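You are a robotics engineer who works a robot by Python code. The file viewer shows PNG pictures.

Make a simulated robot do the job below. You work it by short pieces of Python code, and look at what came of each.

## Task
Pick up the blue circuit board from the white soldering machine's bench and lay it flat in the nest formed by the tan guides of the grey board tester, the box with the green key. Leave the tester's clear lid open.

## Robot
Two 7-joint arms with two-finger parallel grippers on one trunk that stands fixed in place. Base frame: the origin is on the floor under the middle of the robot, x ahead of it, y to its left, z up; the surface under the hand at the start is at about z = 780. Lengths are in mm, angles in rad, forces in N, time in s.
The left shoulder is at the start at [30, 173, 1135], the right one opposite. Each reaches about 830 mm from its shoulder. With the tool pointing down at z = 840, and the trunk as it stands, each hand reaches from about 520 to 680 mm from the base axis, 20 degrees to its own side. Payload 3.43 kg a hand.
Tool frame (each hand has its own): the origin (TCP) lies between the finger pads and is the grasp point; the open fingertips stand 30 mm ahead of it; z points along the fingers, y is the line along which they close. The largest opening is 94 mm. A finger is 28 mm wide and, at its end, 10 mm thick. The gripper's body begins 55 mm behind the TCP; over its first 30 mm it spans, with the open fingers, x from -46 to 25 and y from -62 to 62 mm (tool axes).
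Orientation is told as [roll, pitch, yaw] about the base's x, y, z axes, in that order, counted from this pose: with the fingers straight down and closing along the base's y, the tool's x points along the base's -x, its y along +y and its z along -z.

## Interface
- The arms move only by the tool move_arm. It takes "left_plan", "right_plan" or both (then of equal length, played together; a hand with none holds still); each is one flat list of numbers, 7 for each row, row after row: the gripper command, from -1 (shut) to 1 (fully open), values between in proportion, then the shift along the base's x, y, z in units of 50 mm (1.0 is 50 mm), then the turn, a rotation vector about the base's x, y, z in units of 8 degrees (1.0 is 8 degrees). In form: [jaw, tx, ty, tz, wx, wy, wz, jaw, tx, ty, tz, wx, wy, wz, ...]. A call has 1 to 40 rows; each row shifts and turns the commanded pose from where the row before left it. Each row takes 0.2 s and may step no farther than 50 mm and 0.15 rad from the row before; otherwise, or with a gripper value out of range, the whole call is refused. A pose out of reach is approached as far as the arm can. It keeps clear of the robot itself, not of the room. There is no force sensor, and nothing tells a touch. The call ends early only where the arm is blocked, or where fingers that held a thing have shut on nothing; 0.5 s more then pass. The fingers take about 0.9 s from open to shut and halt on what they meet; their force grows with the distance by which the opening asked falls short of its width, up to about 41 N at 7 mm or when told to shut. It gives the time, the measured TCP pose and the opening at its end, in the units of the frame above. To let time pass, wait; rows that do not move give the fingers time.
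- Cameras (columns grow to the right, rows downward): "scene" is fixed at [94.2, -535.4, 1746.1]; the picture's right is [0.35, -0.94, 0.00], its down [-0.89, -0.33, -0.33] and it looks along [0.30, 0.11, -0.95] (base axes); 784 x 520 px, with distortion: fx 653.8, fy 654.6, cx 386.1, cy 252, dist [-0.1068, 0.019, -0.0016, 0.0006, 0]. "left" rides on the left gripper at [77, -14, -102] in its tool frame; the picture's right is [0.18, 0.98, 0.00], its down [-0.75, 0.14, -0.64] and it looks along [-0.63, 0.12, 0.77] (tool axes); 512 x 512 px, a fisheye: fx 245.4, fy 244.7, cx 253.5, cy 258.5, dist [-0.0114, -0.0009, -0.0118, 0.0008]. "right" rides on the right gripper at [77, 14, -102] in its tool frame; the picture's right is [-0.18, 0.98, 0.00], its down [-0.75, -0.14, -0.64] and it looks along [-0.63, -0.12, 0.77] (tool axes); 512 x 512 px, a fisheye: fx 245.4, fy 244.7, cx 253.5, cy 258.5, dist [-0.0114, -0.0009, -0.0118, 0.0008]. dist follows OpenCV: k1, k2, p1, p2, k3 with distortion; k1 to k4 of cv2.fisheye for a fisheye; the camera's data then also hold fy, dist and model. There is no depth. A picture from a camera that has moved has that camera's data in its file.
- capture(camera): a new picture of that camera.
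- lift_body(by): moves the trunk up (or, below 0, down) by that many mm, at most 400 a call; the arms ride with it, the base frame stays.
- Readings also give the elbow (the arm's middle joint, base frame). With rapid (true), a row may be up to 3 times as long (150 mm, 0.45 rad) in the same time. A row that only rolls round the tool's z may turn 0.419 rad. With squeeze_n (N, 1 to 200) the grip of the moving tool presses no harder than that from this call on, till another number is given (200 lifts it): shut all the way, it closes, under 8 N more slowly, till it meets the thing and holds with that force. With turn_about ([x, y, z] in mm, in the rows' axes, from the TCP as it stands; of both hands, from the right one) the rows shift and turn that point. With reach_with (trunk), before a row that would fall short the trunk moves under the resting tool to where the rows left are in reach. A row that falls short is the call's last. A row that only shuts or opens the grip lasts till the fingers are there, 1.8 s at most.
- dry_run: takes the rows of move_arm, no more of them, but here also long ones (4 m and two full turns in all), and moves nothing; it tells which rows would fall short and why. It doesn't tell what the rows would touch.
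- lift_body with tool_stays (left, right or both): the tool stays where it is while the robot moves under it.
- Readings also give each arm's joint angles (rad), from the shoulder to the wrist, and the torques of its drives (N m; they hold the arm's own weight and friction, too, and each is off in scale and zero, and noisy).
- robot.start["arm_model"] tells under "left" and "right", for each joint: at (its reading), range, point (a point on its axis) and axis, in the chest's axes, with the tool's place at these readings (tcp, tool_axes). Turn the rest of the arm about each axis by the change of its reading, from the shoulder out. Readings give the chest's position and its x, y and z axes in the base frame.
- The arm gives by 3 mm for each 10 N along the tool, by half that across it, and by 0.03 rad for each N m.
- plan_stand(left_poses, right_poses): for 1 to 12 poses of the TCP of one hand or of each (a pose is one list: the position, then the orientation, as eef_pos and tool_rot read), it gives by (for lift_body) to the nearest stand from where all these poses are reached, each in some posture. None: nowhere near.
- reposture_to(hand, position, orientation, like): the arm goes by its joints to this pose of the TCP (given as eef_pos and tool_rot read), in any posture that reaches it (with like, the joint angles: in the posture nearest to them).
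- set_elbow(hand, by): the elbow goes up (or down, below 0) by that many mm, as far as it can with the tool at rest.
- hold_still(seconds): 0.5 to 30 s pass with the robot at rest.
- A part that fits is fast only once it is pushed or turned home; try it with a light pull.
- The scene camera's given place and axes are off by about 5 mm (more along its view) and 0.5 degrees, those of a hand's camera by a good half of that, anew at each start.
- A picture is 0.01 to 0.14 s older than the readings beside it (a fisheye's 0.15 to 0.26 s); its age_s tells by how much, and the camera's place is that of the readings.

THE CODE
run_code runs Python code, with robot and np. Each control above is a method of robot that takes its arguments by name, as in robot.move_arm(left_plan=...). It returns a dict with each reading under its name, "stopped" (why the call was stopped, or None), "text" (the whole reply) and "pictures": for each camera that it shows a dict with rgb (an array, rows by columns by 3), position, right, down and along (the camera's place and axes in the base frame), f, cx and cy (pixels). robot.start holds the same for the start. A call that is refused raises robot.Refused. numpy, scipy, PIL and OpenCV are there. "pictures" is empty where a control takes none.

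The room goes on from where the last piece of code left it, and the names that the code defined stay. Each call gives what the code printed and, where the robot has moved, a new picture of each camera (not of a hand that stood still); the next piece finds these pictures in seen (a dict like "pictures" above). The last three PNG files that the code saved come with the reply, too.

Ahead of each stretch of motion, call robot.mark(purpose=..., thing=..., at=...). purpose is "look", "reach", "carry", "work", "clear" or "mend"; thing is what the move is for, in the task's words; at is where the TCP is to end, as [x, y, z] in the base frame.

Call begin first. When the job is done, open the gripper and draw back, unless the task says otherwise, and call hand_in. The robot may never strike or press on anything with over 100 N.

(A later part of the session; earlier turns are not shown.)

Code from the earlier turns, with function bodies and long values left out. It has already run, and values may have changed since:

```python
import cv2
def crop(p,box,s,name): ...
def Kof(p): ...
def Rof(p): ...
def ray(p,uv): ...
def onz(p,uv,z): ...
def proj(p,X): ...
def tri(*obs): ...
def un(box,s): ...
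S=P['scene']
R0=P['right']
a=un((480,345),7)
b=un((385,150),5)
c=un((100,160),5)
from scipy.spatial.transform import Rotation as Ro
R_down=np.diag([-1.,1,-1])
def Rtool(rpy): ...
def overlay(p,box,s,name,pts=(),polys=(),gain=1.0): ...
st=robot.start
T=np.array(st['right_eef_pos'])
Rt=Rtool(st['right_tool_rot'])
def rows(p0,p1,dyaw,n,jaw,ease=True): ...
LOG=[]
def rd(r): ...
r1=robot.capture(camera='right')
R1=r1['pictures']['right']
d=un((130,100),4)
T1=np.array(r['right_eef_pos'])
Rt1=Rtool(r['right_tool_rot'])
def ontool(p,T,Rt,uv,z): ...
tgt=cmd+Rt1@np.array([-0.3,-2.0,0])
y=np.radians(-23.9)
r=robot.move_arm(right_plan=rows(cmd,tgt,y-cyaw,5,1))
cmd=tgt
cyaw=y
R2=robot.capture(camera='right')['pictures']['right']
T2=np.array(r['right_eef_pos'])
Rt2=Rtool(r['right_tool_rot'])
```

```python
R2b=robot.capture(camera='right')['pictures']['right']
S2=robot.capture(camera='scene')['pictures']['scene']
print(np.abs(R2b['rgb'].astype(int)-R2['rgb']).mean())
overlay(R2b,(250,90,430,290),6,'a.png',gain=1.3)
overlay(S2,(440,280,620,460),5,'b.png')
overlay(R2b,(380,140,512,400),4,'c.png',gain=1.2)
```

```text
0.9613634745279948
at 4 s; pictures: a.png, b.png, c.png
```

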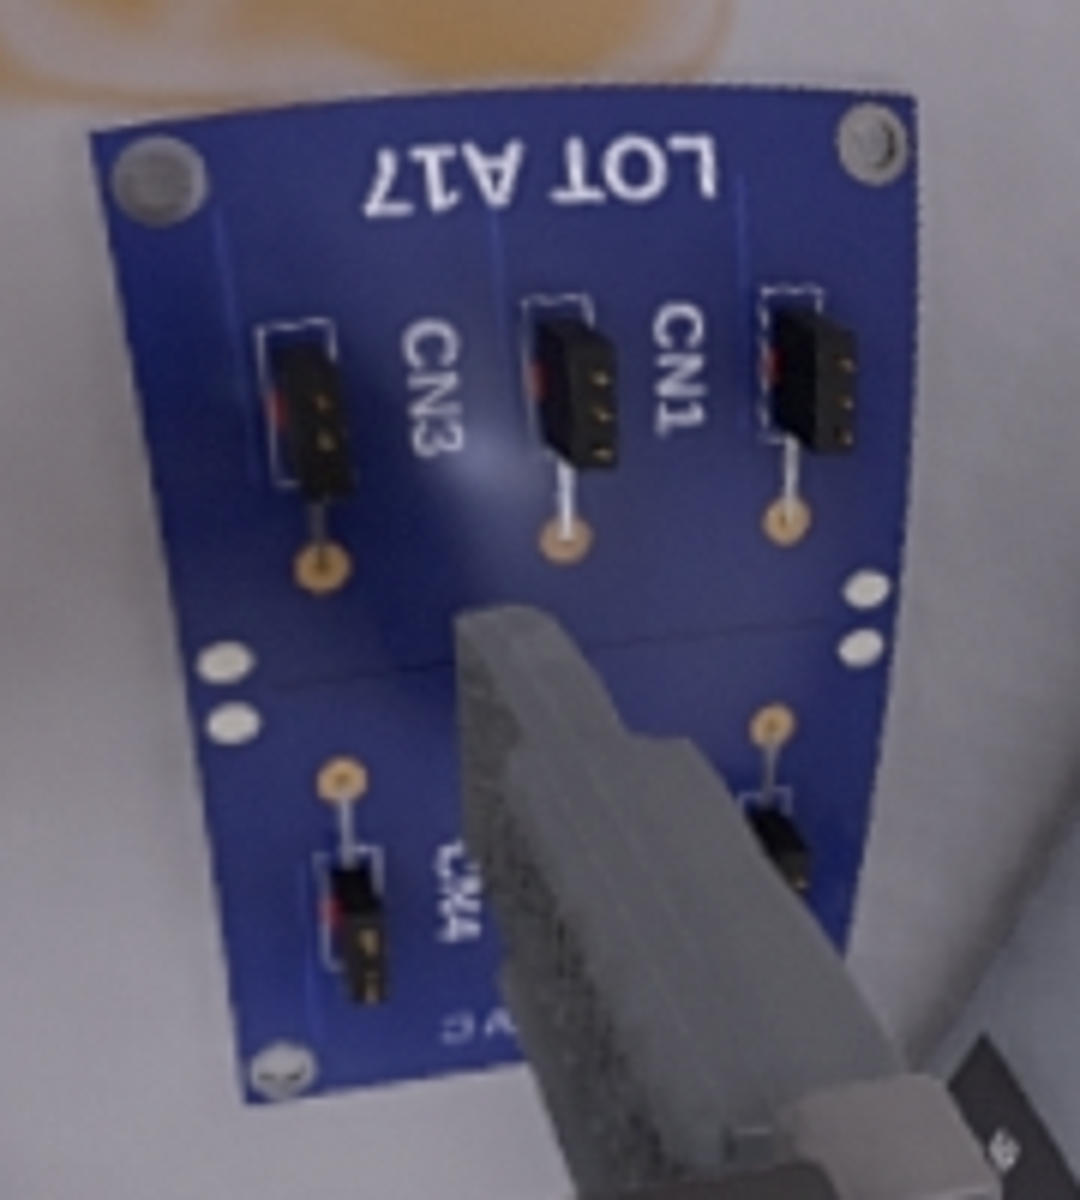

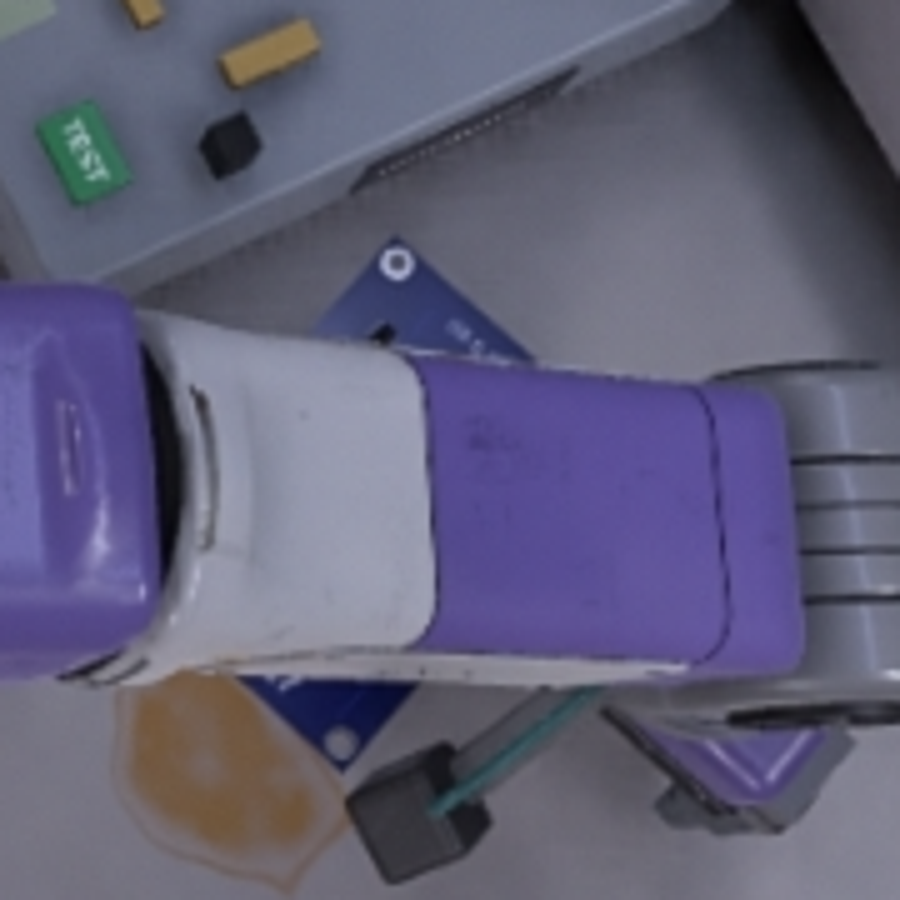

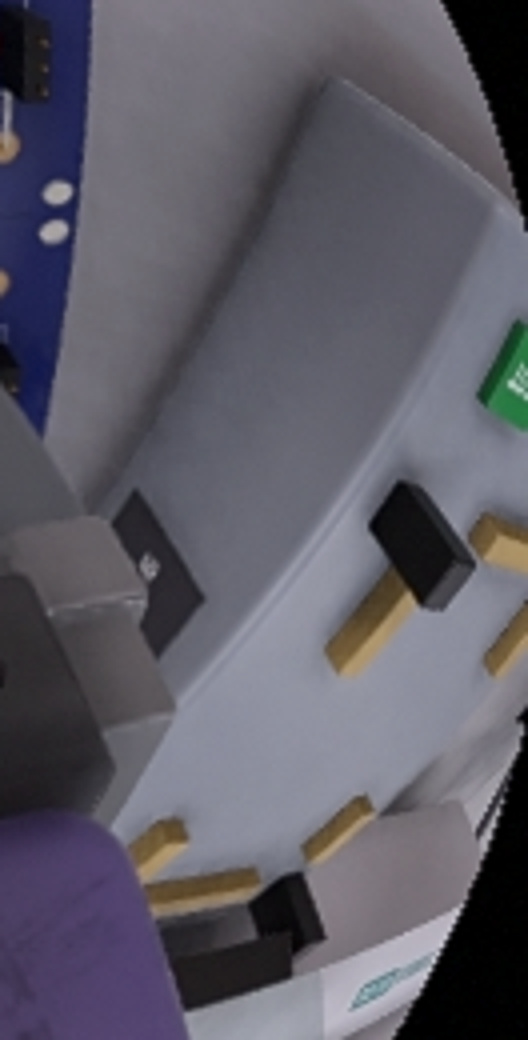

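```python
from scipy.optimize import least_squares
e=un((250,90),6); f2=un((440,280),5); g2=un((380,140),4); g1=un((370,130),5)
fl=un((140,200),10); fr=un((310,180),10)
views={'S':(S,None,None),'R0':(R0,T,Rt),'R1':(R1,T1,Rt1),'R2':(R2b,T2,Rt2)}
# board frame: x away from robot, y left. names: n/f near/far, l/r left/right
BM={'cnl':(-65,45),'cnr':(-65,-45),'cfl':(65,45),'cfr':(65,-45),'hnl':(-60,39),'hnr':(-60,-39),'hfl':(60,39),'hfr':(60,-39),
 'gnl':(-15,28),'gnm':(-15,0),'gnr':(-15,-28),'gfl':(15,28),'gfm':(15,0),'gfr':(15,-28),'wnl':(-4,41),'wfl':(4,41),'wnr':(-4,-41),'wfr':(4,-41)}
BO=[]
def addb(v,pose,fn,dd):
    for k,q in dd.items(): BO.append((v,pose,k,np.array(fn(*q))))
addb('S',0,a,dict(cnl=(104,552),cnr=(437,862),cfr=(838,386),cfl=(507,91),hnl=(145,549),hnr=(434,818),hfr=(798,387),hfl=(511,131),gnl=(328,423),gnm=(431,519),gnr=(535,612),gfl=(413,326),gfm=(517,419),gfr=(621,513),wnl=(314,349),wfl=(340,321),wnr=(609,619),wfr=(635,590)))
addb('R0',0,c,dict(hnl=(372,227),hnr=(154,192),hfr=(175,464),gnr=(189,312),gnm=(262,323),gfr=(192,375)))
addb('R1',0,d,dict(cnl=(638,9),cnr=(220,90),cfr=(361,569),cfl=(692,518),hnl=(613,38),hnr=(250,108),hfr=(375,546),hfl=(670,501),gnl=(592,240),gnm=(468,259),gnr=(347,282),gfl=(608,349),gfm=(490,368),gfr=(374,387),wnl=(650,272),wfl=(653,304),wnr=(307,330),wfr=(316,360)))
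addb('R2',1,e,dict(cnl=(917,95),cnr=(90,132),cfr=(245,1105),hnl=(873,143),hnr=(160,181),hfr=(282,1070),gnl=(787,521),gnm=(565,539),gnr=(322,568),gfl=(772,725),gfr=(342,779),wnl=(866,589),wfl=(860,647),wnr=(225,662),wfr=(233,723)))
addb('S',1,f2,dict(hfl=(397,262),hnr=(341,743)))
FO=[('key','S',b(360,800)),('key','R0',c(786,580)),('key','R1',g1(467,325)),
 ('rdA','S',b(259,696)),('rdA','R1',g1(579,336)),('rdA','R0',c(906,603)),
 ('rdB','S',b(331,661)),('rdB','R1',g1(530,431)),('rdB','R0',c(865,643)),
 ('rdC','S',b(208,424)),('rdC','R1',g1(659,514)),('rdD','S',b(137,457)),('rdD','R1',g1(696,438)),
 ('cor','S',b(336,940)),('cor','R0',c(740,480)),('cor','R1',g1(390,130)),('cor','R2',g2(497,205)),
 ('post','S',b(510,790)),('post','R1',g1(384,519)),('post','R2',g2(449,582))]
FING=[((1,-1),fl(346,176)),((-1,-1),fl(486,500)),((1,1),fr(160,130)),((-1,1),fr(172,508))]
def camadj(v,x,dv=None):
    p,Tt,Rr=views[v];q=dict(p);Rc=Rof(p);o=np.array(p['position'],float)
    if Tt is None: o=o+x[6:9];Rc=Ro.from_rotvec(x[9:12]).as_matrix()@Rc
    else:
        o=o+Rr@x[0:3];Rc=Ro.from_rotvec(Rr@x[3:6]).as_matrix()@Rc
        if dv is not None:
            D=Ro.from_rotvec(dv[3:]).as_matrix();o=Tt+dv[:3]+D@(o-Tt);Rc=D@Rc
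    q['position']=o;q['right'],q['down'],q['along']=Rc.T;return q
def BA(verbose=True):
    fn=sorted({o[0] for o in FO});bn=[k for k in BM if k[0]!='c'];npz=max(o[1] for o in BO)+1;vn=[v for v in views if v!='S']
    F0=[tri(*[(views[v][0],uv) for n,v,uv in FO if n==k])[0] for k in fn]
    x0=np.r_[np.zeros(12),781,65,45,13.5,47,30,np.tile([260,-700,-.41],npz),np.ravel([BM[k] for k in bn]),np.ravel(F0),np.zeros(6*len(vn))]
    def unpack(x):
        i=18;ps=x[i:i+3*npz].reshape(-1,3);i+=3*npz;bp=dict(zip(bn,x[i:i+2*len(bn)].reshape(-1,2)));i+=2*len(bn)
        for k in BM:
            if k[0]=='c': bp[k]=np.sign(BM[k])*x[13:15]
        F=dict(zip(fn,x[i:i+3*len(fn)].reshape(-1,3)));i+=3*len(fn);dv=dict(zip(vn,x[i:].reshape(-1,6)))
        return ps,bp,F,dv,{v:camadj(v,x,dv.get(v)) for v in views}
    def res(x):
        ps,bp,F,dv,cm=unpack(x);o=[x[0:3]/2,x[3:6]/.004,x[6:9]/5,x[9:12]/.008,[(x[15]-13.5)/1,(x[16]-47)/.5,(x[17]-30)/.5]]
        for v in dv: o+=[dv[v][:3]/.3,dv[v][3:]/.0015]
        for v,pi,k,uv in BO:
            cs,sn=np.cos(ps[pi,2]),np.sin(ps[pi,2]);u,w=bp[k]
            o.append((proj(cm[v],[ps[pi,0]+cs*u-sn*w,ps[pi,1]+sn*u+cs*w,x[12]])[0]-uv)/.35)
        for k,v,uv in FO: o.append((proj(cm[v],F[k])[0]-uv)/.7)
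        c1=camadj('R1',x)
        for sg,uv in FING: o.append((proj(c1,T1+Rt1@np.array([sg[0]*x[15],sg[1]*x[16],x[17]]))[0]-uv)/.5)
        return np.concatenate(o)
    s=least_squares(res,x0,loss='soft_l1',f_scale=2,x_scale='jac');x=s.x;sd=np.sqrt(np.diag(np.linalg.inv(s.jac.T@s.jac)))
    ps,bp,F,dv,cm=unpack(x)
    print('rms',np.sqrt(np.mean(s.fun**2)),'max',np.abs(s.fun).max());print('cam',x[:12]);print('z,L,W,fing',x[12:18],sd[12:18]);print(ps,np.degrees(ps[:,2]),sd[18:18+3*npz]);print(F);print(dv)
    return x,ps,F,cm
X,ps,F,cm=BA()
print((np.r_[ps[1,:2],X[12]]-T2)@Rt2)
```

```text
rms 0.44519237178057125 max 1.6239107790663418
cam [ 0.626  2.859  0.816 -0.001  0.004 -0.002  0.502 -0.451 -8.12  -0.002
  0.001 -0.002]
z,L,W,fing [773.801  65.823  45.516  13.587  47.282  29.891] [1.556 0.305 0.223 0.248 0.401 0.494]
[[ 256.308 -727.755   -0.411]
 [ 284.353 -667.1     -0.404]] [-23.536 -23.15 ] [0.796 0.618 0.003 0.873 0.544 0.003]
{'cor': array([ 298.479, -560.314,  830.123]), 'key': array([ 338.253, -553.226,  836.401]), 'post': array([ 350.531, -590.965,  854.73 ]), 'rdA': array([ 357.821, -516.467,  835.138]), 'rdB': array([ 375.613, -532.62 ,  833.813]), 'rdC': array([ 431.703, -475.434,  834.033]), 'rdD': array([ 414.701, -459.258,  833.984])}
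{'R0': array([-0.159,  0.021, -0.082,  0.001,  0.001, -0.001]), 'R1': array([-0.004,  0.152,  0.201,  0.   , -0.   ,  0.001]), 'R2': array([ 0.161, -0.173, -0.087, -0.001, -0.   , -0.   ])}
[-2.3   67.723 50.53 ]
at 4 s; pictures: none, as the robot has not moved
```

```python
def path(pts,yaws,jaw):
    pts=np.array(pts,float);out=[]
    for i in range(1,len(pts)):
        out+=[jaw if np.isscalar(jaw) else jaw[i-1],*((pts[i]-pts[i-1])/50),0,0,np.degrees(yaws[i]-yaws[i-1])/8]
    return [float(v) for v in out]
tgt=np.array([284.0,-667.0,820.]);y=np.radians(-23.2)
s=np.linspace(0,1,7);s=s*s*(3-2*s)
pts=cmd+np.outer(s,tgt-cmd);pts[:,2]+=8*np.sin(np.pi*s)
robot.mark(purpose='reach',thing='blue circuit board',at=tgt.tolist())
r=robot.move_arm(right_plan=path(pts,cyaw+(y-cyaw)*s,1)); cmd=tgt;cyaw=y; rd(r); print(cmd,cyaw)
R3=robot.capture(camera='right')['pictures']['right']
T3=np.array(r['right_eef_pos']);Rt3=Rtool(r['right_tool_rot'])
overlay(R3,(150,90,360,300),5,'a.png',gain=1.3)
```

```text
None 5.2 [282.2, -668.7, 820.4] [0.0, 0.002, -0.405] 93.9 [-3.37, -17.72, -0.19, -4.98, -0.03, -0.04, 0.0] [-0.3, 0.5, 1135.4]
[ 284. -667.  820.] -0.40491638646268446
at 5 s; pictures: scene, right, a.png
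```

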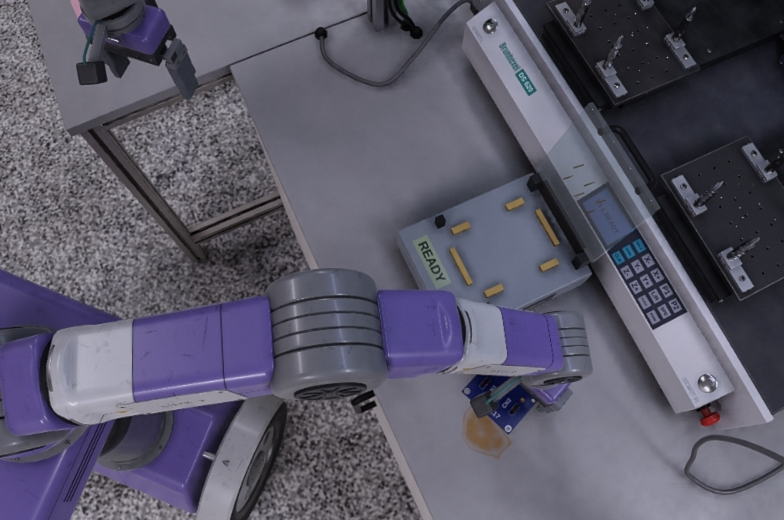

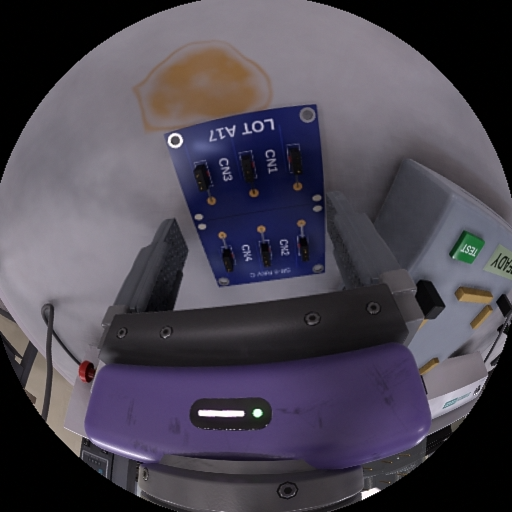

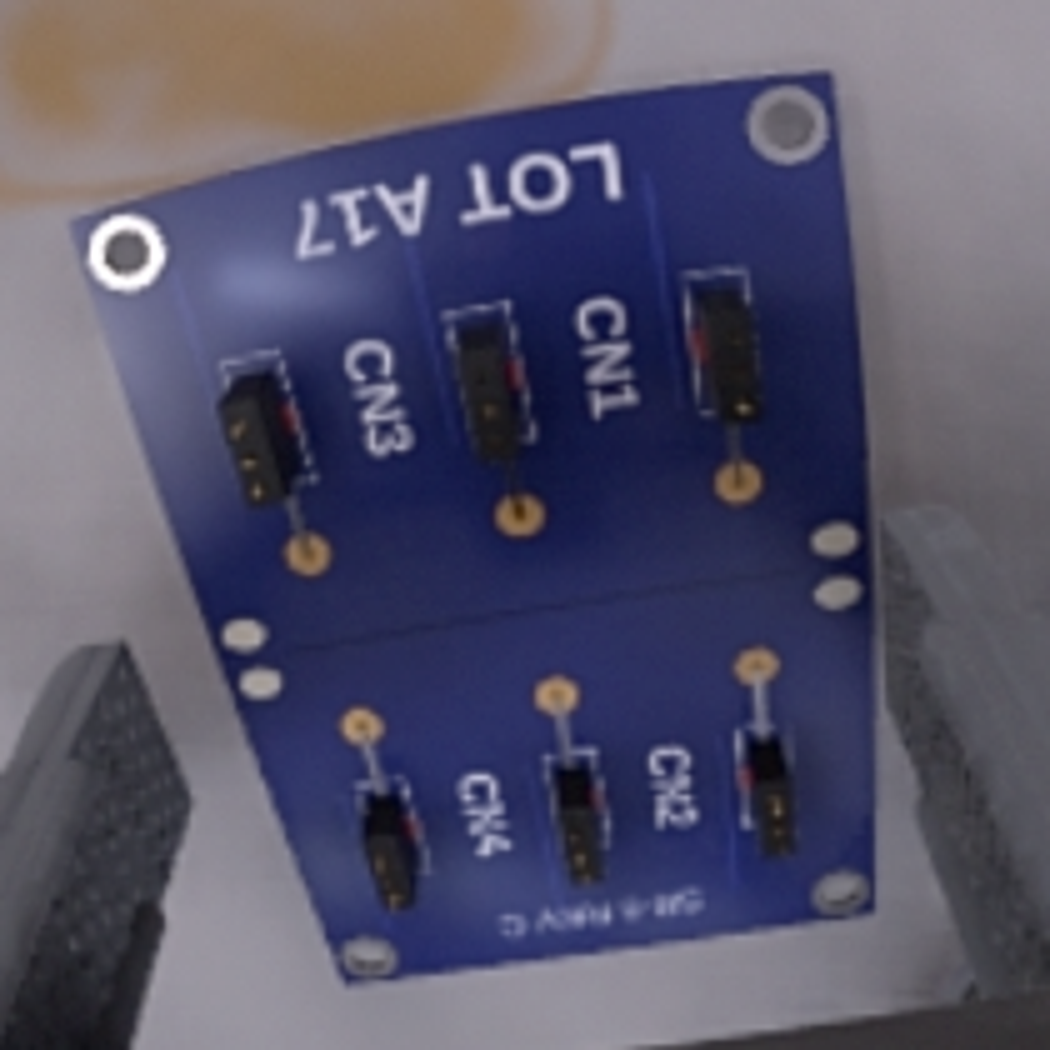

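```python
h=un((150,90),5)
views['R3']=(R3,T3,Rt3)
addb('R3',1,h,dict(cnl=(831,70),cnr=(70,220),cfr=(346,986),cfl=(873,914),hnl=(788,124),hnr=(127,253),hfr=(369,956),hfl=(840,891),gnl=(738,482),gnm=(519,515),gnr=(308,555),gfl=(756,665),gfm=(556,694),gfr=(361,725),wnl=(834,539),wfl=(837,592),wnr=(244,635),wfr=(261,683)))
X,ps,F,cm=BA()
print((np.r_[ps[1,:2],X[12]]-T3)@Rt3)
overlay(R3,(370,150,512,390),4,'c.png',gain=1.2)
```

```text
rms 0.9491949834046932 max 11.847180264206376
cam [ 0.815  2.613  0.955 -0.003  0.002 -0.003 -0.291 -0.192 -5.736 -0.001
  0.    -0.002]
z,L,W,fing [773.777  66.091  45.626  13.594  47.265  29.895] [1.522 0.287 0.208 0.252 0.399 0.493]
[[ 256.707 -727.6     -0.411]
 [ 284.901 -666.546   -0.404]] [-23.531 -23.129] [0.767 0.619 0.003 0.791 0.544 0.003]
{'cor': array([ 298.657, -559.882,  830.637]), 'key': array([ 338.648, -552.759,  836.785]), 'post': array([ 350.984, -590.423,  855.176]), 'rdA': array([ 358.251, -515.936,  835.594]), 'rdB': array([ 376.089, -532.104,  834.278]), 'rdC': array([ 432.391, -474.615,  834.657]), 'rdD': array([ 415.349, -458.398,  834.583])}
{'R0': array([-0.184,  0.025, -0.017,  0.   ,  0.001, -0.001]), 'R1': array([ 0.054,  0.34 ,  0.597,  0.001, -0.   ,  0.001]), 'R2': array([ 0.412,  0.304,  0.162,  0.   , -0.001, -0.   ]), 'R3': array([-0.232, -3.554, -1.306, -0.001,  0.   , -0.   ])}
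[-1.727  3.044 46.619]
at 5 s; pictures: c.png
```

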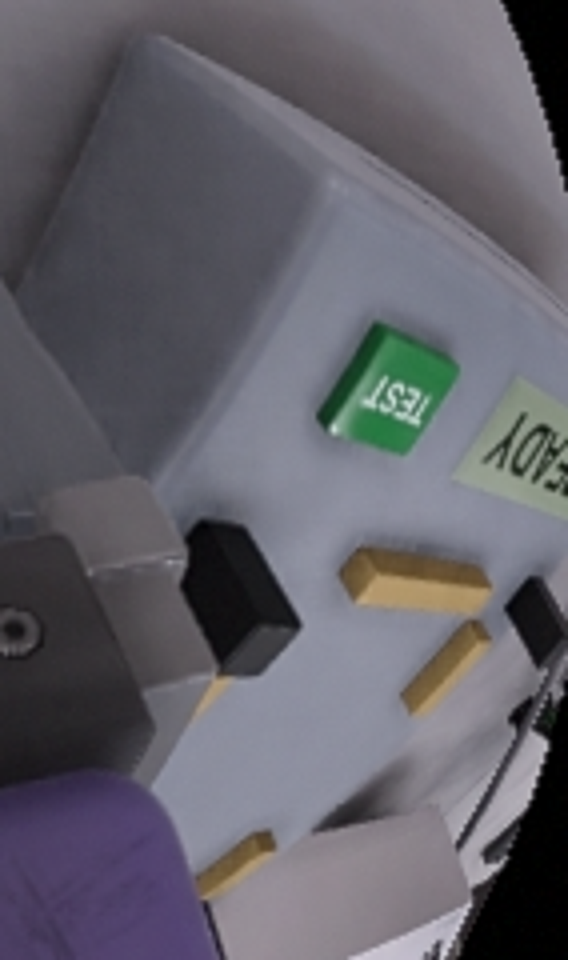

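```python
Rct=Rt.T@Rof(R0); oct_=(R0['position']-T)@Rt
def tcp_of(p):
    Rr=Rof(p)@np.linalg.inv(Rct); U,_,V=np.linalg.svd(Rr); Rr=U@V
    return p['position']-Rr@oct_,Rr
cc=robot.capture(camera='right'); print({k:v for k,v in cc.items() if k!='pictures'})
R3b=cc['pictures']['right']
for p in (R1,R2,R2b,R3,R3b):
    t_,r_=tcp_of(p); print(t_,Ro.from_matrix(r_@R_down).as_euler('xyz'),p['age_s'])
def track(pa,pb,uvs):
    ga=cv2.cvtColor(pa['rgb'],cv2.COLOR_RGB2GRAY);gb=cv2.cvtColor(pb['rgb'],cv2.COLOR_RGB2GRAY)
    u=np.array(uvs,np.float32).reshape(-1,1,2)
    return cv2.calcOpticalFlowPyrLK(ga,gb,u,None,winSize=(11,11),maxLevel=1)[0].reshape(-1,2)
idx=[i for i,o in enumerate(BO) if o[0]=='R3']
u0=np.array([BO[i][3] for i in idx]);u1=track(R3,R3b,u0);print((u1-u0).T)
```

```text
{'stopped': None, 'text': 'taken', 'taken': ''}
[ 254.64  -725.974  888.147] [ 0.005  0.003 -0.406] 0.204
[ 255.378 -727.346  823.087] [-0.002 -0.001 -0.413] 0.209
[ 255.378 -727.346  823.087] [-0.002 -0.001 -0.413] 0.209
[ 282.077 -667.382  819.453] [ 0.002  0.003 -0.405] 0.22
[ 282.077 -667.382  819.453] [ 0.002  0.003 -0.405] 0.22
[[-0.048 -0.008  0.048 -0.024 -0.007  0.004  0.005 -0.002  0.007  0.006
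  -0.003 -0.003 -0.004 -0.003  0.014 -0.007 -0.013  0.002]
 [ 0.056 -0.063 -0.048 -0.031 -0.016 -0.003 -0.03  -0.031  0.008 -0.004
  -0.002 -0.012 -0.007 -0.012  0.003 -0.001 -0.005  0.004]]
at 5 s; pictures: none, as the robot has not moved
```

```python
r=robot.hold_still(seconds=0.5); rd(r)
R3b=robot.capture(camera='right')['pictures']['right']
t_,r_=tcp_of(R3b); print(t_,Ro.from_matrix(r_@R_down).as_euler('xyz'))
u1=track(R3,R3b,u0);print((u1-u0).T)
for i,u in zip(idx,u1): BO[i]=(*BO[i][:3],u.astype(float))
views['R3']=(R3b,*tcp_of(R3b));views['R2']=(R2b,*tcp_of(R2b));views['R1']=(R1,*tcp_of(R1));T1,Rt1=tcp_of(R1);T3,Rt3=tcp_of(R3b)
X,ps,F,cm=BA()
print((np.r_[ps[1,:2],X[12]]-T3)@Rt3)
```

```text
None 5.7 [282.3, -668.6, 820.1] [0.002, 0.002, -0.405] 93.9 [-3.21, -18.36, -0.01, -5.31, 0.02, 0.08, -0.06] [-0.3, 0.4, 1135.4]
[ 282.199 -667.333  819.204] [ 0.003  0.004 -0.404]
[[-4.707  5.544 -3.853 -3.133 -4.955 -5.49  -3.934 -3.506 -4.63  -4.94
  -4.857 -4.269 -4.342 -4.493 -4.182 -3.924 -4.705 -4.363]
 [ 0.44   5.3    1.7    1.499  0.571  1.74   1.634  1.632  1.414  1.485
   1.642  1.492  1.588  1.791  1.286  1.325  1.646  1.554]]
rms 2.0588719326309723 max 28.785532782188497
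cam [ 0.88   1.276  0.897 -0.003  0.005 -0.003  0.598 -1.522 -8.657 -0.002
  0.002 -0.002]
z,L,W,fing [774.393  65.654  45.446  13.614  47.433  29.875] [1.549 0.283 0.206 0.24  0.417 0.495]
[[ 255.149 -728.278   -0.41 ]
 [ 283.093 -667.504   -0.403]] [-23.485 -23.097] [0.772 0.619 0.003 0.791 0.535 0.003]
{'cor': array([ 297.079, -561.213,  830.834]), 'key': array([ 336.88 , -554.134,  836.947]), 'post': array([ 349.214, -591.753,  855.203]), 'rdA': array([ 356.365, -517.441,  835.761]), 'rdB': array([ 374.137, -533.549,  834.379]), 'rdC': array([ 430.118, -476.351,  834.732]), 'rdD': array([ 413.132, -460.208,  834.735])}
{'R0': array([-0.165, -0.019,  0.003, -0.   ,  0.001, -0.001]), 'R1': array([-0.051,  0.314,  0.523,  0.001,  0.   ,  0.001]), 'R2': array([ 0.076,  0.276,  0.207,  0.   , -0.001,  0.   ]), 'R3': array([ 0.135, -0.934, -1.799, -0.   ,  0.   , -0.   ])}
[-1.055  0.041 44.808]
at 6 s; pictures: scene
```

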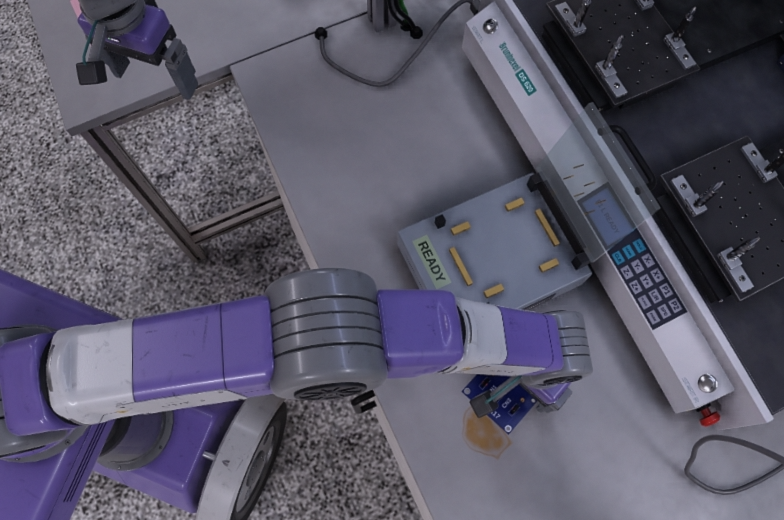

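```python
oct_=np.array([77.4,13.4,-102.0])
overlay(R3b,(150,90,360,300),5,'a.png',gain=1.3)
overlay(R3b,(370,150,512,390),4,'c.png',gain=1.2)
overlay(R0,(215,250,325,315),10,'b.png',gain=1.2)
```

```text
at 6 s; pictures: a.png, c.png, b.png
```

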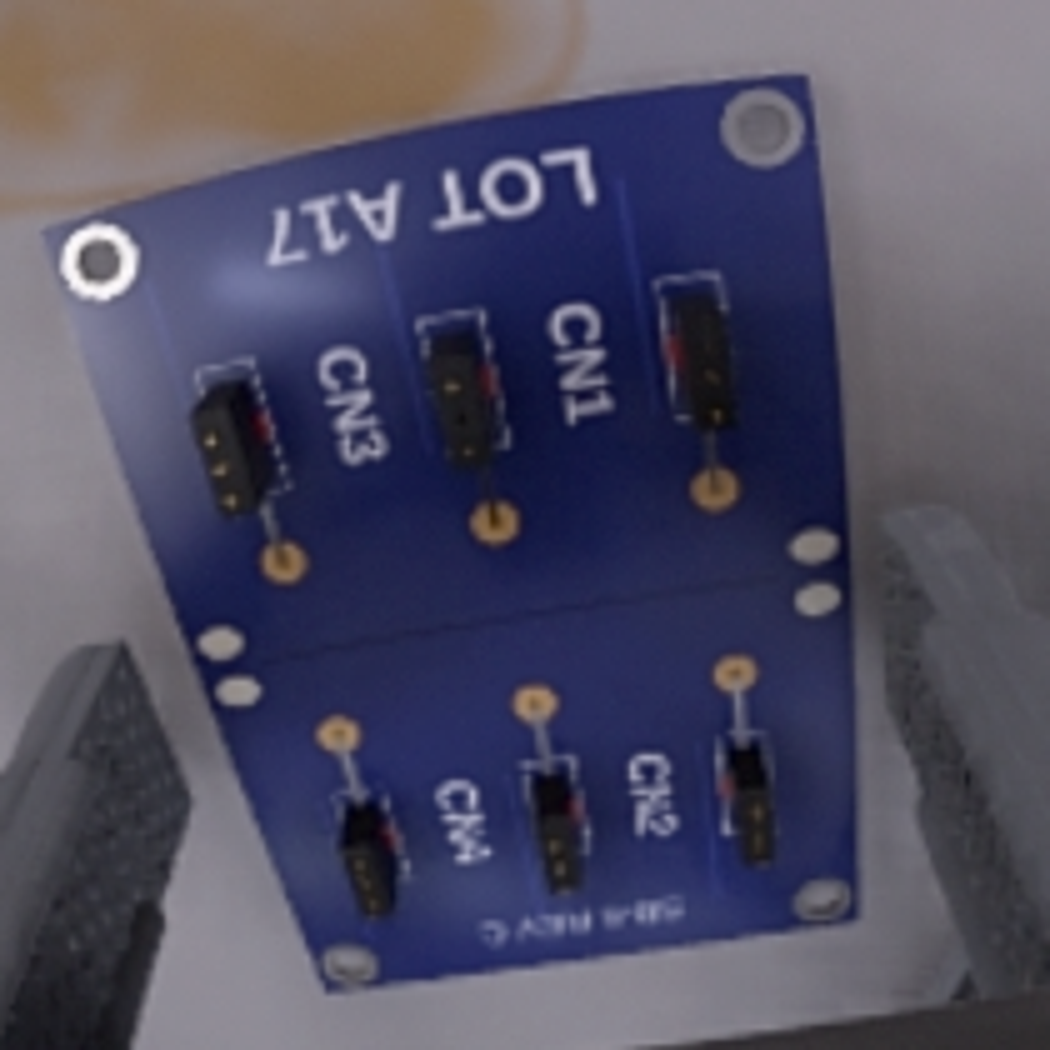

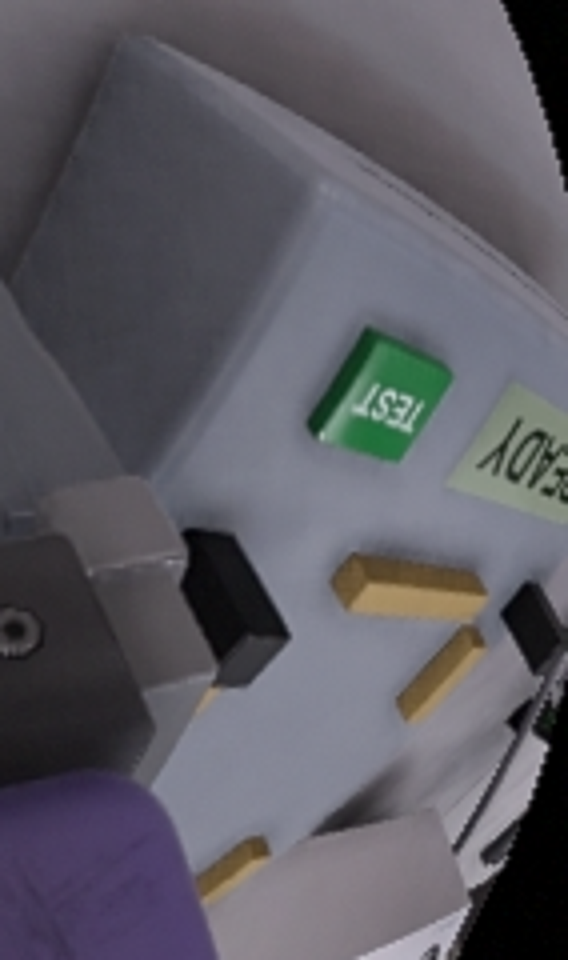

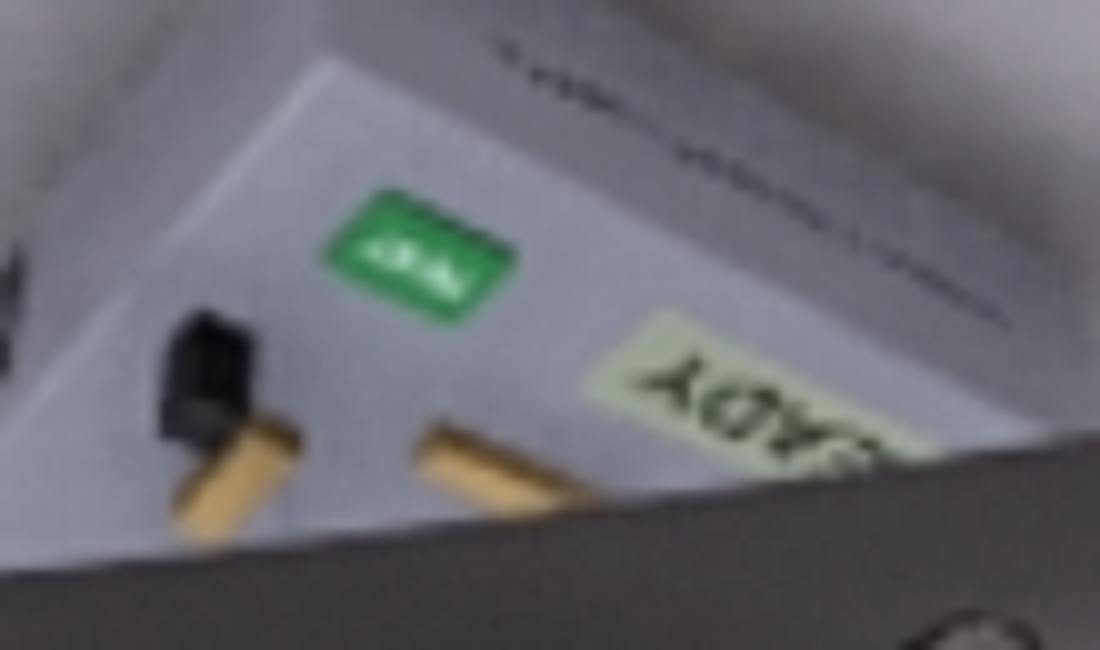

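```python
BO[:]=[o for o in BO if o[0]!='R3']
addb('R3',1,h,dict(cnl=(808,73),cnr=(41,231),cfr=(326,995),cfl=(858,921),hnl=(763,127),hnr=(99,262),hfr=(350,965),hfl=(823,899),gnl=(715,489),gnm=(495,523),gnr=(284,563),gfl=(735,673),gfm=(535,703),gfr=(339,734),wnl=(814,546),wfl=(817,599),wnr=(221,643),wfr=(238,691)))
g3=un((370,150),4);g0=un((215,250),10)
FO[:]=[o for o in FO if o[1]!='R0']+[('key','R0',g0(418,262)),('rdA','R0',g0(662,306)),('rdB','R0',g0(579,385)),('cor','R0',g0(330,60)),
 ('key','R3',g3(387,399)),('rdA','R3',g3(513,384)),('rdB','R3',g3(446,487)),('cor','R3',g3(322,184)),('post','R3',g3(252,660))]
for v in ('R0','R1','R2','R3'): views[v]=(views[v][0],*tcp_of(views[v][0]))
T1,Rt1=tcp_of(R1);T3,Rt3=tcp_of(R3b)
SIG={'R1':(2,.005),'R2':(2,.005)}
import inspect
def BA(dimsig=None):
    fn=sorted({o[0] for o in FO});bn=[k for k in BM if k[0]!='c'];npz=max(o[1] for o in BO)+1;vn=[v for v in views if v!='S']
    F0=[tri(*[(views[v][0],uv) for n,v,uv in FO if n==k])[0] for k in fn]
    x0=np.r_[np.zeros(12),777,65,45,13.5,47,30,np.tile([260,-700,-.41],npz),np.ravel([BM[k] for k in bn]),np.ravel(F0),np.zeros(6*len(vn))]
    def unpack(x):
        i=18;ps=x[i:i+3*npz].reshape(-1,3);i+=3*npz;bp=dict(zip(bn,x[i:i+2*len(bn)].reshape(-1,2)));i+=2*len(bn)
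        for k in BM:
            if k[0]=='c': bp[k]=np.sign(BM[k])*x[13:15]
        F=dict(zip(fn,x[i:i+3*len(fn)].reshape(-1,3)));i+=3*len(fn);dv=dict(zip(vn,x[i:].reshape(-1,6)))
        return ps,bp,F,dv,{v:camadj(v,x,dv.get(v)) for v in views}
    def res(x):
        ps,bp,F,dv,cm=unpack(x);o=[x[0:3]/2,x[3:6]/.004,x[6:9]/[4,4,7],x[9:12]/.008,[(x[15]-13.5)/1,(x[16]-47)/.5,(x[17]-30)/.5]]
        if dimsig: o.append((x[13:15]-[65,45])/dimsig)
        for v in dv: sg=SIG.get(v,(.4,.0015));o+=[dv[v][:3]/sg[0],dv[v][3:]/sg[1]]
        for v,pi,k,uv in BO:
            cs,sn=np.cos(ps[pi,2]),np.sin(ps[pi,2]);u,w=bp[k]
            o.append((proj(cm[v],[ps[pi,0]+cs*u-sn*w,ps[pi,1]+sn*u+cs*w,x[12]])[0]-uv)/.3)
        for k,v,uv in FO: o.append((proj(cm[v],F[k])[0]-uv)/.5)
        c1=camadj('R1',x)
        for sg,uv in FING: o.append((proj(c1,T1+Rt1@np.array([sg[0]*x[15],sg[1]*x[16],x[17]]))[0]-uv)/.5)
        return np.concatenate(o)
    s=least_squares(res,x0,loss='soft_l1',f_scale=2,x_scale='jac');x=s.x;sd=np.sqrt(np.diag(np.linalg.inv(s.jac.T@s.jac)))
    ps,bp,F,dv,cm=unpack(x)
    print('cost',s.cost,'max',np.abs(s.fun).max());print('cam',x[:12]);print('z,L,W,fing',x[12:18],sd[12:18]);print(ps,np.degrees(ps[:,2]));print(F);print(dv)
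    print('board in tool',(np.r_[ps[1,:2],x[12]]-T3-dv['R3'][:3])@Rt3)
    return x,ps,F,cm,bp
_=BA()
X,ps,F,cm,bp=BA(.05)
print(bp)
```

```text
cost 29.65751819997842 max 2.232122821703791
cam [  1.047   2.344   1.207  -0.002   0.     -0.003  -0.251  -0.154 -15.625
  -0.002  -0.     -0.001]
z,L,W,fing [778.438  65.116  45.026  13.591  47.254  29.873] [1.519 0.305 0.22  0.235 0.402 0.496]
[[ 255.301 -725.5     -0.409]
 [ 283.054 -665.591   -0.402]] [-23.452 -23.034]
{'cor': array([ 296.703, -560.092,  834.322]), 'key': array([ 335.844, -552.917,  839.998]), 'post': array([ 347.845, -590.222,  859.148]), 'rdA': array([ 355.365, -516.655,  838.909]), 'rdB': array([ 372.659, -532.793,  838.286]), 'rdC': array([ 428.053, -475.93 ,  838.167]), 'rdD': array([ 411.234, -459.983,  838.108])}
{'R0': array([-0.178,  0.02 ,  0.004,  0.   ,  0.   , -0.001]), 'R1': array([-0.124,  2.411,  2.673,  0.001,  0.004,  0.002]), 'R2': array([-0.013,  1.772,  2.622,  0.002, -0.003,  0.001]), 'R3': array([ 0.186, -0.169, -0.149, -0.   , -0.001,  0.   ])}
board in tool [ 0.19   0.879 41.287]
cost 29.797018182974135 max 2.335850843065601
cam [  1.041   2.333   1.149  -0.002   0.     -0.003   0.074  -0.265 -16.351
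  -0.002  -0.     -0.001]
z,L,W,fing [778.656  65.008  44.992  13.593  47.267  29.875] [1.261 0.048 0.046 0.235 0.401 0.496]
[[ 255.158 -725.345   -0.409]
 [ 282.895 -665.496   -0.402]] [-23.446 -23.024]
{'cor': array([ 296.584, -560.107,  834.452]), 'key': array([ 335.681, -552.943,  840.119]), 'post': array([ 347.654, -590.231,  859.259]), 'rdA': array([ 355.185, -516.706,  839.028]), 'rdB': array([ 372.459, -532.833,  838.401]), 'rdC': array([ 427.766, -476.053,  838.286]), 'rdD': array([ 410.964, -460.123,  838.239])}
{'R0': array([-0.147, -0.001, -0.008,  0.   ,  0.   , -0.001]), 'R1': array([-0.105,  2.466,  2.612,  0.001,  0.004,  0.002]), 'R2': array([-0.003,  1.84 ,  2.617,  0.002, -0.003,  0.001]), 'R3': array([ 0.151, -0.149, -0.135, -0.   , -0.001,  0.   ])}
board in tool [ 0.333  0.9   41.084]
{'hnl': array([-59.079,  39.009]), 'hnr': array([-58.937, -39.21 ]), 'hfl': array([58.774, 39.051]), 'hfr': array([ 59.084, -39.167]), 'gnl': array([-13.84 ,  27.969]), 'gnm': array([-13.914,  -0.106]), 'gnr': array([-13.829, -28.111]), 'gfl': array([13.831, 27.969]), 'gfm': array([13.956, -0.034]), 'gfr': array([ 13.809, -28.169]), 'wnl': array([-4.063, 39.985]), 'wfl': array([ 3.946, 39.888]), 'wnr': array([ -4.064, -40.186]), 'wfr': array([  3.946, -40.23 ]), 'cnl': array([-65.008,  44.992]), 'cnr': array([-65.008, -44.992]), 'cfl': array([65.008, 44.992]), 'cfr': array([ 65.008, -44.992])}
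at 6 s; pictures: none, as the robot has not moved
```

```python
tgt=cmd+np.array([-0.3,0.1,-12.8]);y=np.radians(-23.1)
robot.mark(purpose='reach',thing='blue circuit board',at=tgt.tolist())
r=robot.move_arm(right_plan=rows(cmd,tgt,y-cyaw,4,1)+[1,0,0,0,0,0,0]); cmd=tgt;cyaw=y; rd(r); print(cmd,cyaw)
R4=robot.capture(camera='right')['pictures']['right']
def corr(p):
    views['tmp']=(p,*tcp_of(p));q=camadj('tmp',X);del views['tmp'];return q
def bworld(pose,z,keys):
    cs,sn=np.cos(pose[2]),np.sin(pose[2]);return np.array([[pose[0]+cs*bp[k][0]-sn*bp[k][1],pose[1]+sn*bp[k][0]+cs*bp[k][1],z] for k in keys])
print(tcp_of(R4)[0])
overlay(corr(R4),(140,90,360,310),5,'a.png',pts=bworld(ps[1],X[12],bp),gain=1.3)
```

```text
None 7.0 [283.5, -668.5, 811.2] [0.0, 0.001, -0.405] 93.8 [-3.34, -16.63, -0.12, -4.35, -0.01, -0.3, 0.0] [-0.5, 0.8, 1135.4]
[ 283.7 -666.9  807.2] -0.40317105721069013
[ 283.917 -667.82   808.164]
at 7 s; pictures: scene, right, a.png
```

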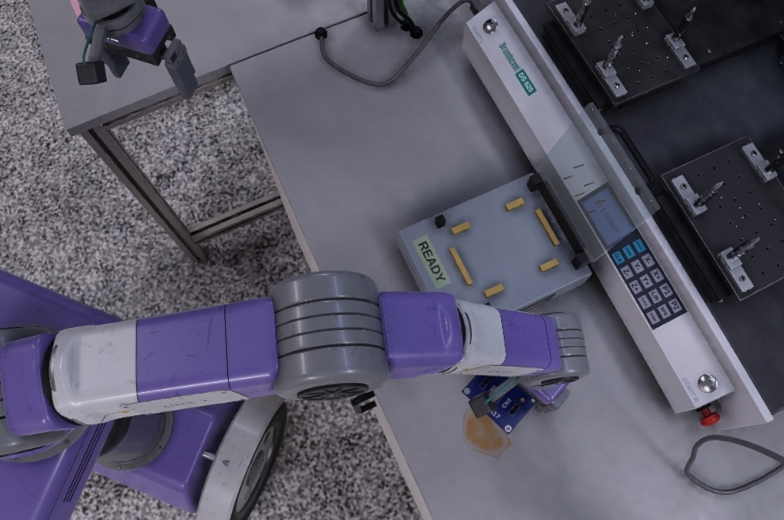

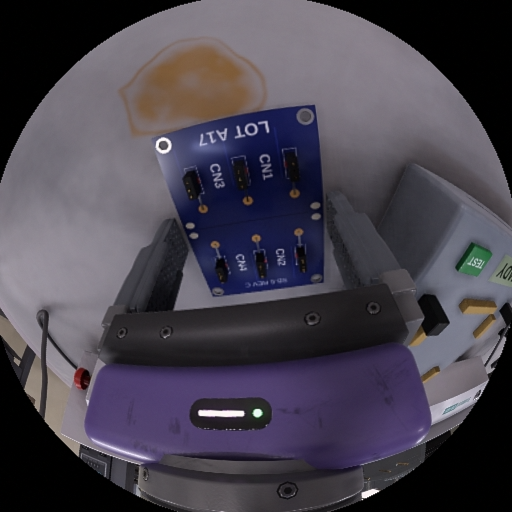

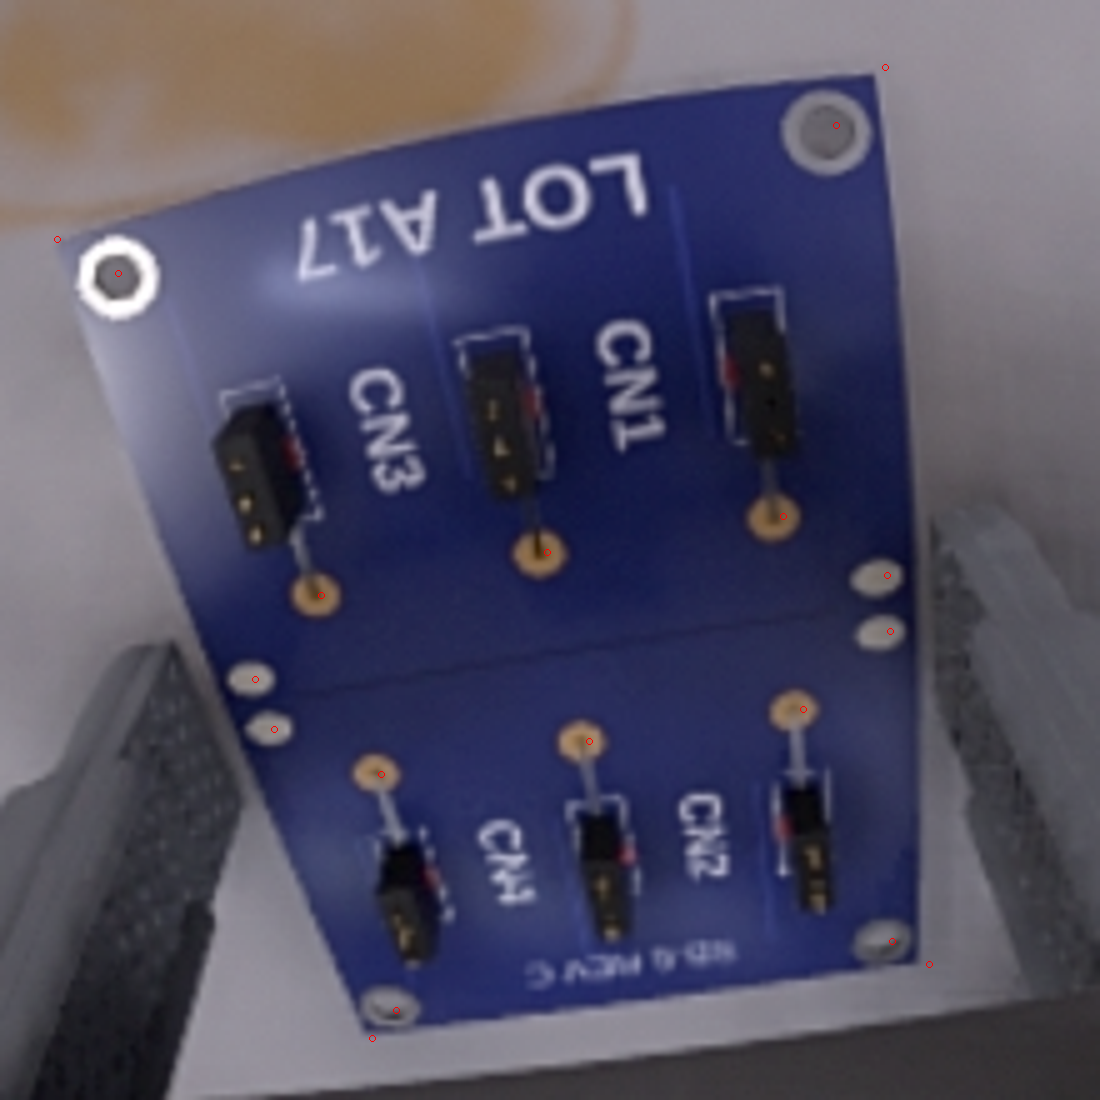

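```python
k4=un((140,90),5)
def toolcam():
    q=camadj('R1',X);t_,r_=T1,Rt1;q=dict(q);Rc=r_.T@Rof(q);q['position']=(q['position']-t_)@r_;q['right'],q['down'],q['along']=Rc.T;return q
TC=toolcam()
def pnp(obs):
    ks=list(obs);Pb=np.array([[-bp[k][0],bp[k][1],0] for k in ks]);U=np.array([obs[k] for k in ks])
    s=least_squares(lambda x:(proj(TC,Ro.from_rotvec(x[3:]).apply(Pb)+x[:3])-U).ravel(),[0,0,30,0,0,0],loss='soft_l1',f_scale=.5)
    print('board in tool',s.x[:3],np.degrees(s.x[3:]),'rms',s.fun.std());return s.x
O4={k:k4(*v) for k,v in dict(cnl=(875,73),cfr=(366,1037),cfl=(919,963),hnl=(827,132),hnr=(118,277),hfr=(390,1007),hfl=(882,941),gnl=(773,518),gnm=(539,553),gnr=(316,595),gfl=(793,709),gfm=(581,741),gfr=(376,773),wnl=(877,577),wfl=(880,632),wnr=(251,679),wfr=(269,728)).items()}
pnp(O4); pnp({o[2]:o[3] for o in BO if o[0]=='R3'})
am=st['arm_model']['right']
def fk(r):
    q=np.array(r['right_joint angles'])-am['at'];p=np.array(am['tcp']);Rr=np.array(am['tool_axes']).T
    for i in range(6,-1,-1):
        D=Ro.from_rotvec(np.array(am['axis'][i])*q[i]).as_matrix();p=am['point'][i]+D@(p-am['point'][i]);Rr=D@Rr
    return np.array(r['chest position'])+np.array(r['chest axes']).T@p
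for rr in [st]+LOG: print(fk(rr),rr['right_eef_pos'])
overlay(R4,(160,200,220,270),12,'b.png',gain=1.5)
overlay(R4,(295,180,355,250),12,'c.png',gain=1.5)
```

```text
board in tool [ 1.12   0.538 30.946] [ 0.289 -0.291 -0.069] rms 0.11075455301407561
board in tool [ 0.371  0.9   41.048] [ 0.303 -0.152 -0.122] rms 0.10236456159130064
[ 146.937 -525.642 1019.756] [147.5, -526.0, 1019.0]
[ 253.816 -724.973  890.644] [255.4, -724.8, 888.9]
[ 254.813 -726.852  824.083] [255.1, -728.0, 824.6]
[ 282.323 -667.491  820.361] [282.2, -668.7, 820.4]
[ 282.521 -667.863  820.772] [282.3, -668.6, 820.1]
[ 283.368 -667.25   809.917] [283.5, -668.5, 811.2]
at 7 s; pictures: b.png, c.png
```

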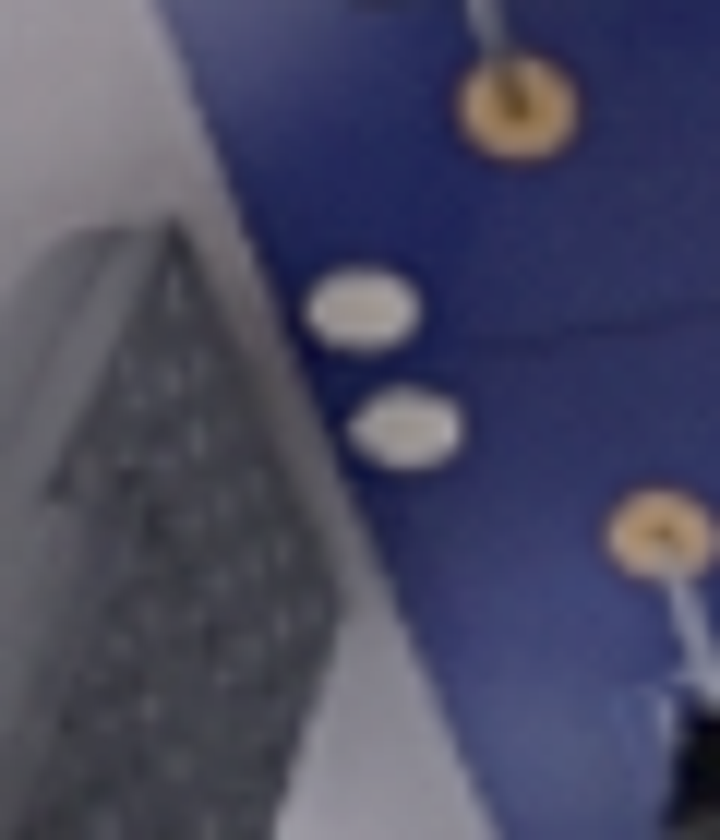

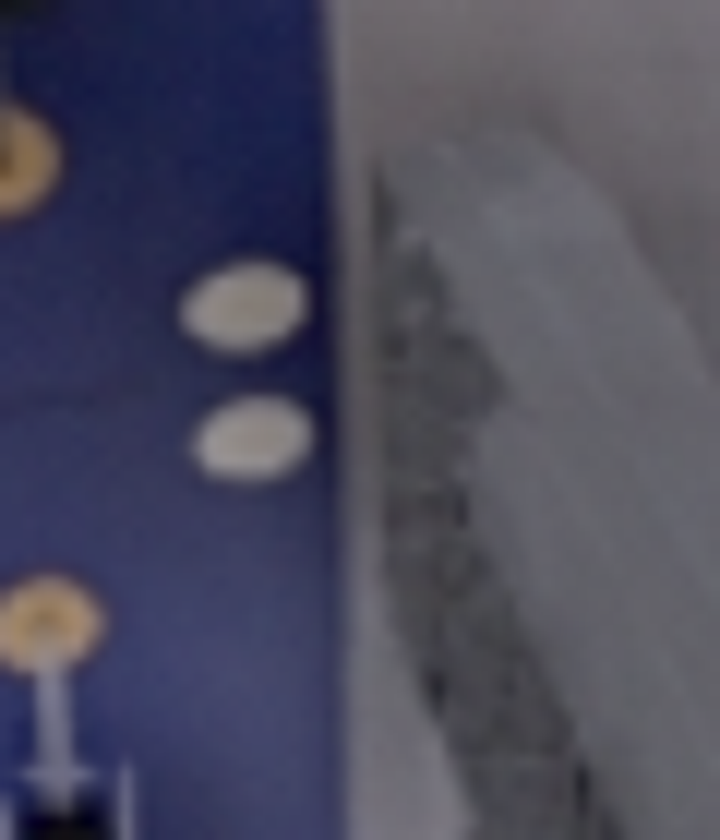

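```python
r=robot.hold_still(seconds=0.5); rd(r); print(fk(r))
R4b=robot.capture(camera='right')['pictures']['right'];print(tcp_of(R4b)[0])
u=track(R4,R4b,list(O4.values()));O4b=dict(zip(O4,u.astype(float)));pnp(O4b)
```

```text
None 7.5 [283.5, -668.8, 811.2] [0.0, 0.001, -0.405] 93.8 [-3.11, -16.35, 0.2, -4.24, 0.06, -0.23, -0.04] [-0.5, 0.8, 1135.4]
[ 282.592 -668.402  810.219]
[ 283.879 -668.077  808.185]
board in tool [ 1.201  0.811 31.024] [ 0.233 -0.12  -0.181] rms 0.10896061338349183
at 8 s; pictures: scene
```

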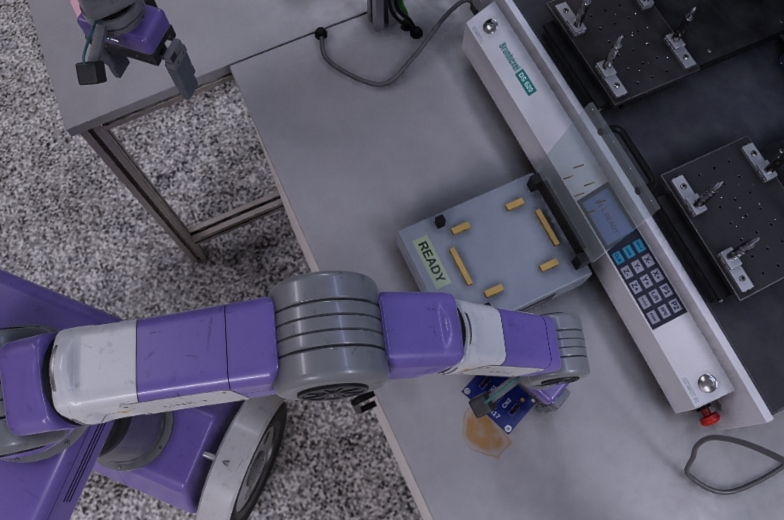

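```python
robot.mark(purpose='reach',thing='blue circuit board',at=cmd.tolist())
r=robot.move_arm(right_plan=[-1,0,0,0,0,0,0],squeeze_n=22); rd(r); print(r['text'])
R5=robot.capture(camera='right')['pictures']['right']
u=track(R4b,R5,list(O4b.values()));O5=dict(zip(O4,u.astype(float)));pnp(O5)
overlay(R5,(140,90,360,310),5,'a.png',gain=1.3)
```

```text
None 8.7 [283.4, -668.7, 811.2] [0.0, 0.0, -0.407] 88.8 [-2.93, -16.42, 0.02, -4.35, 0.03, -0.21, -0.04] [-0.4, 0.7, 1135.4]
t: 8.7
left_eef_pos: [452.0, -79.7, 1031.2]
left_tool_rot: [-0.001, -0.001, 0.0]
left_grip_width: 93.8
left_joint angles: [-0.682, 0.845, -0.166, 1.499, -0.202, 1.004, 0.688]
left_joint torques: [-4.87, -12.83, 3.5, -4.3, 0.11, 0.11, -0.04]
left_elbow: [238.6, 85.0, 1367.3]
right_eef_pos: [283.4, -668.7, 811.2]
right_tool_rot: [0.0, 0.0, -0.407]
right_grip_width: 88.8
right_joint angles: [0.988, 0.969, -0.241, 1.075, 0.058, 0.798, -0.721]
right_joint torques: [-2.93, -16.42, 0.02, -4.35, 0.03, -0.21, -0.04]
right_elbow: [178.1, -454.9, 1194.8]
right joints allow a turn about the tool's z of: [4.189, -2.618]
trunk travel left (down, up): [-252.0, 158.0]
chest position: [-0.4, 0.7, 1135.4]
chest axes: [[1.0, 0.0, 0.0001], [0.0, 1.0, -0.0003], [-0.0001, 0.0003, 1.0]]
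board in tool [ 1.55  -0.065 30.875] [ 0.273 -0.025 -0.103] rms 0.16375847031800486
at 9 s; pictures: scene, right, a.png
```

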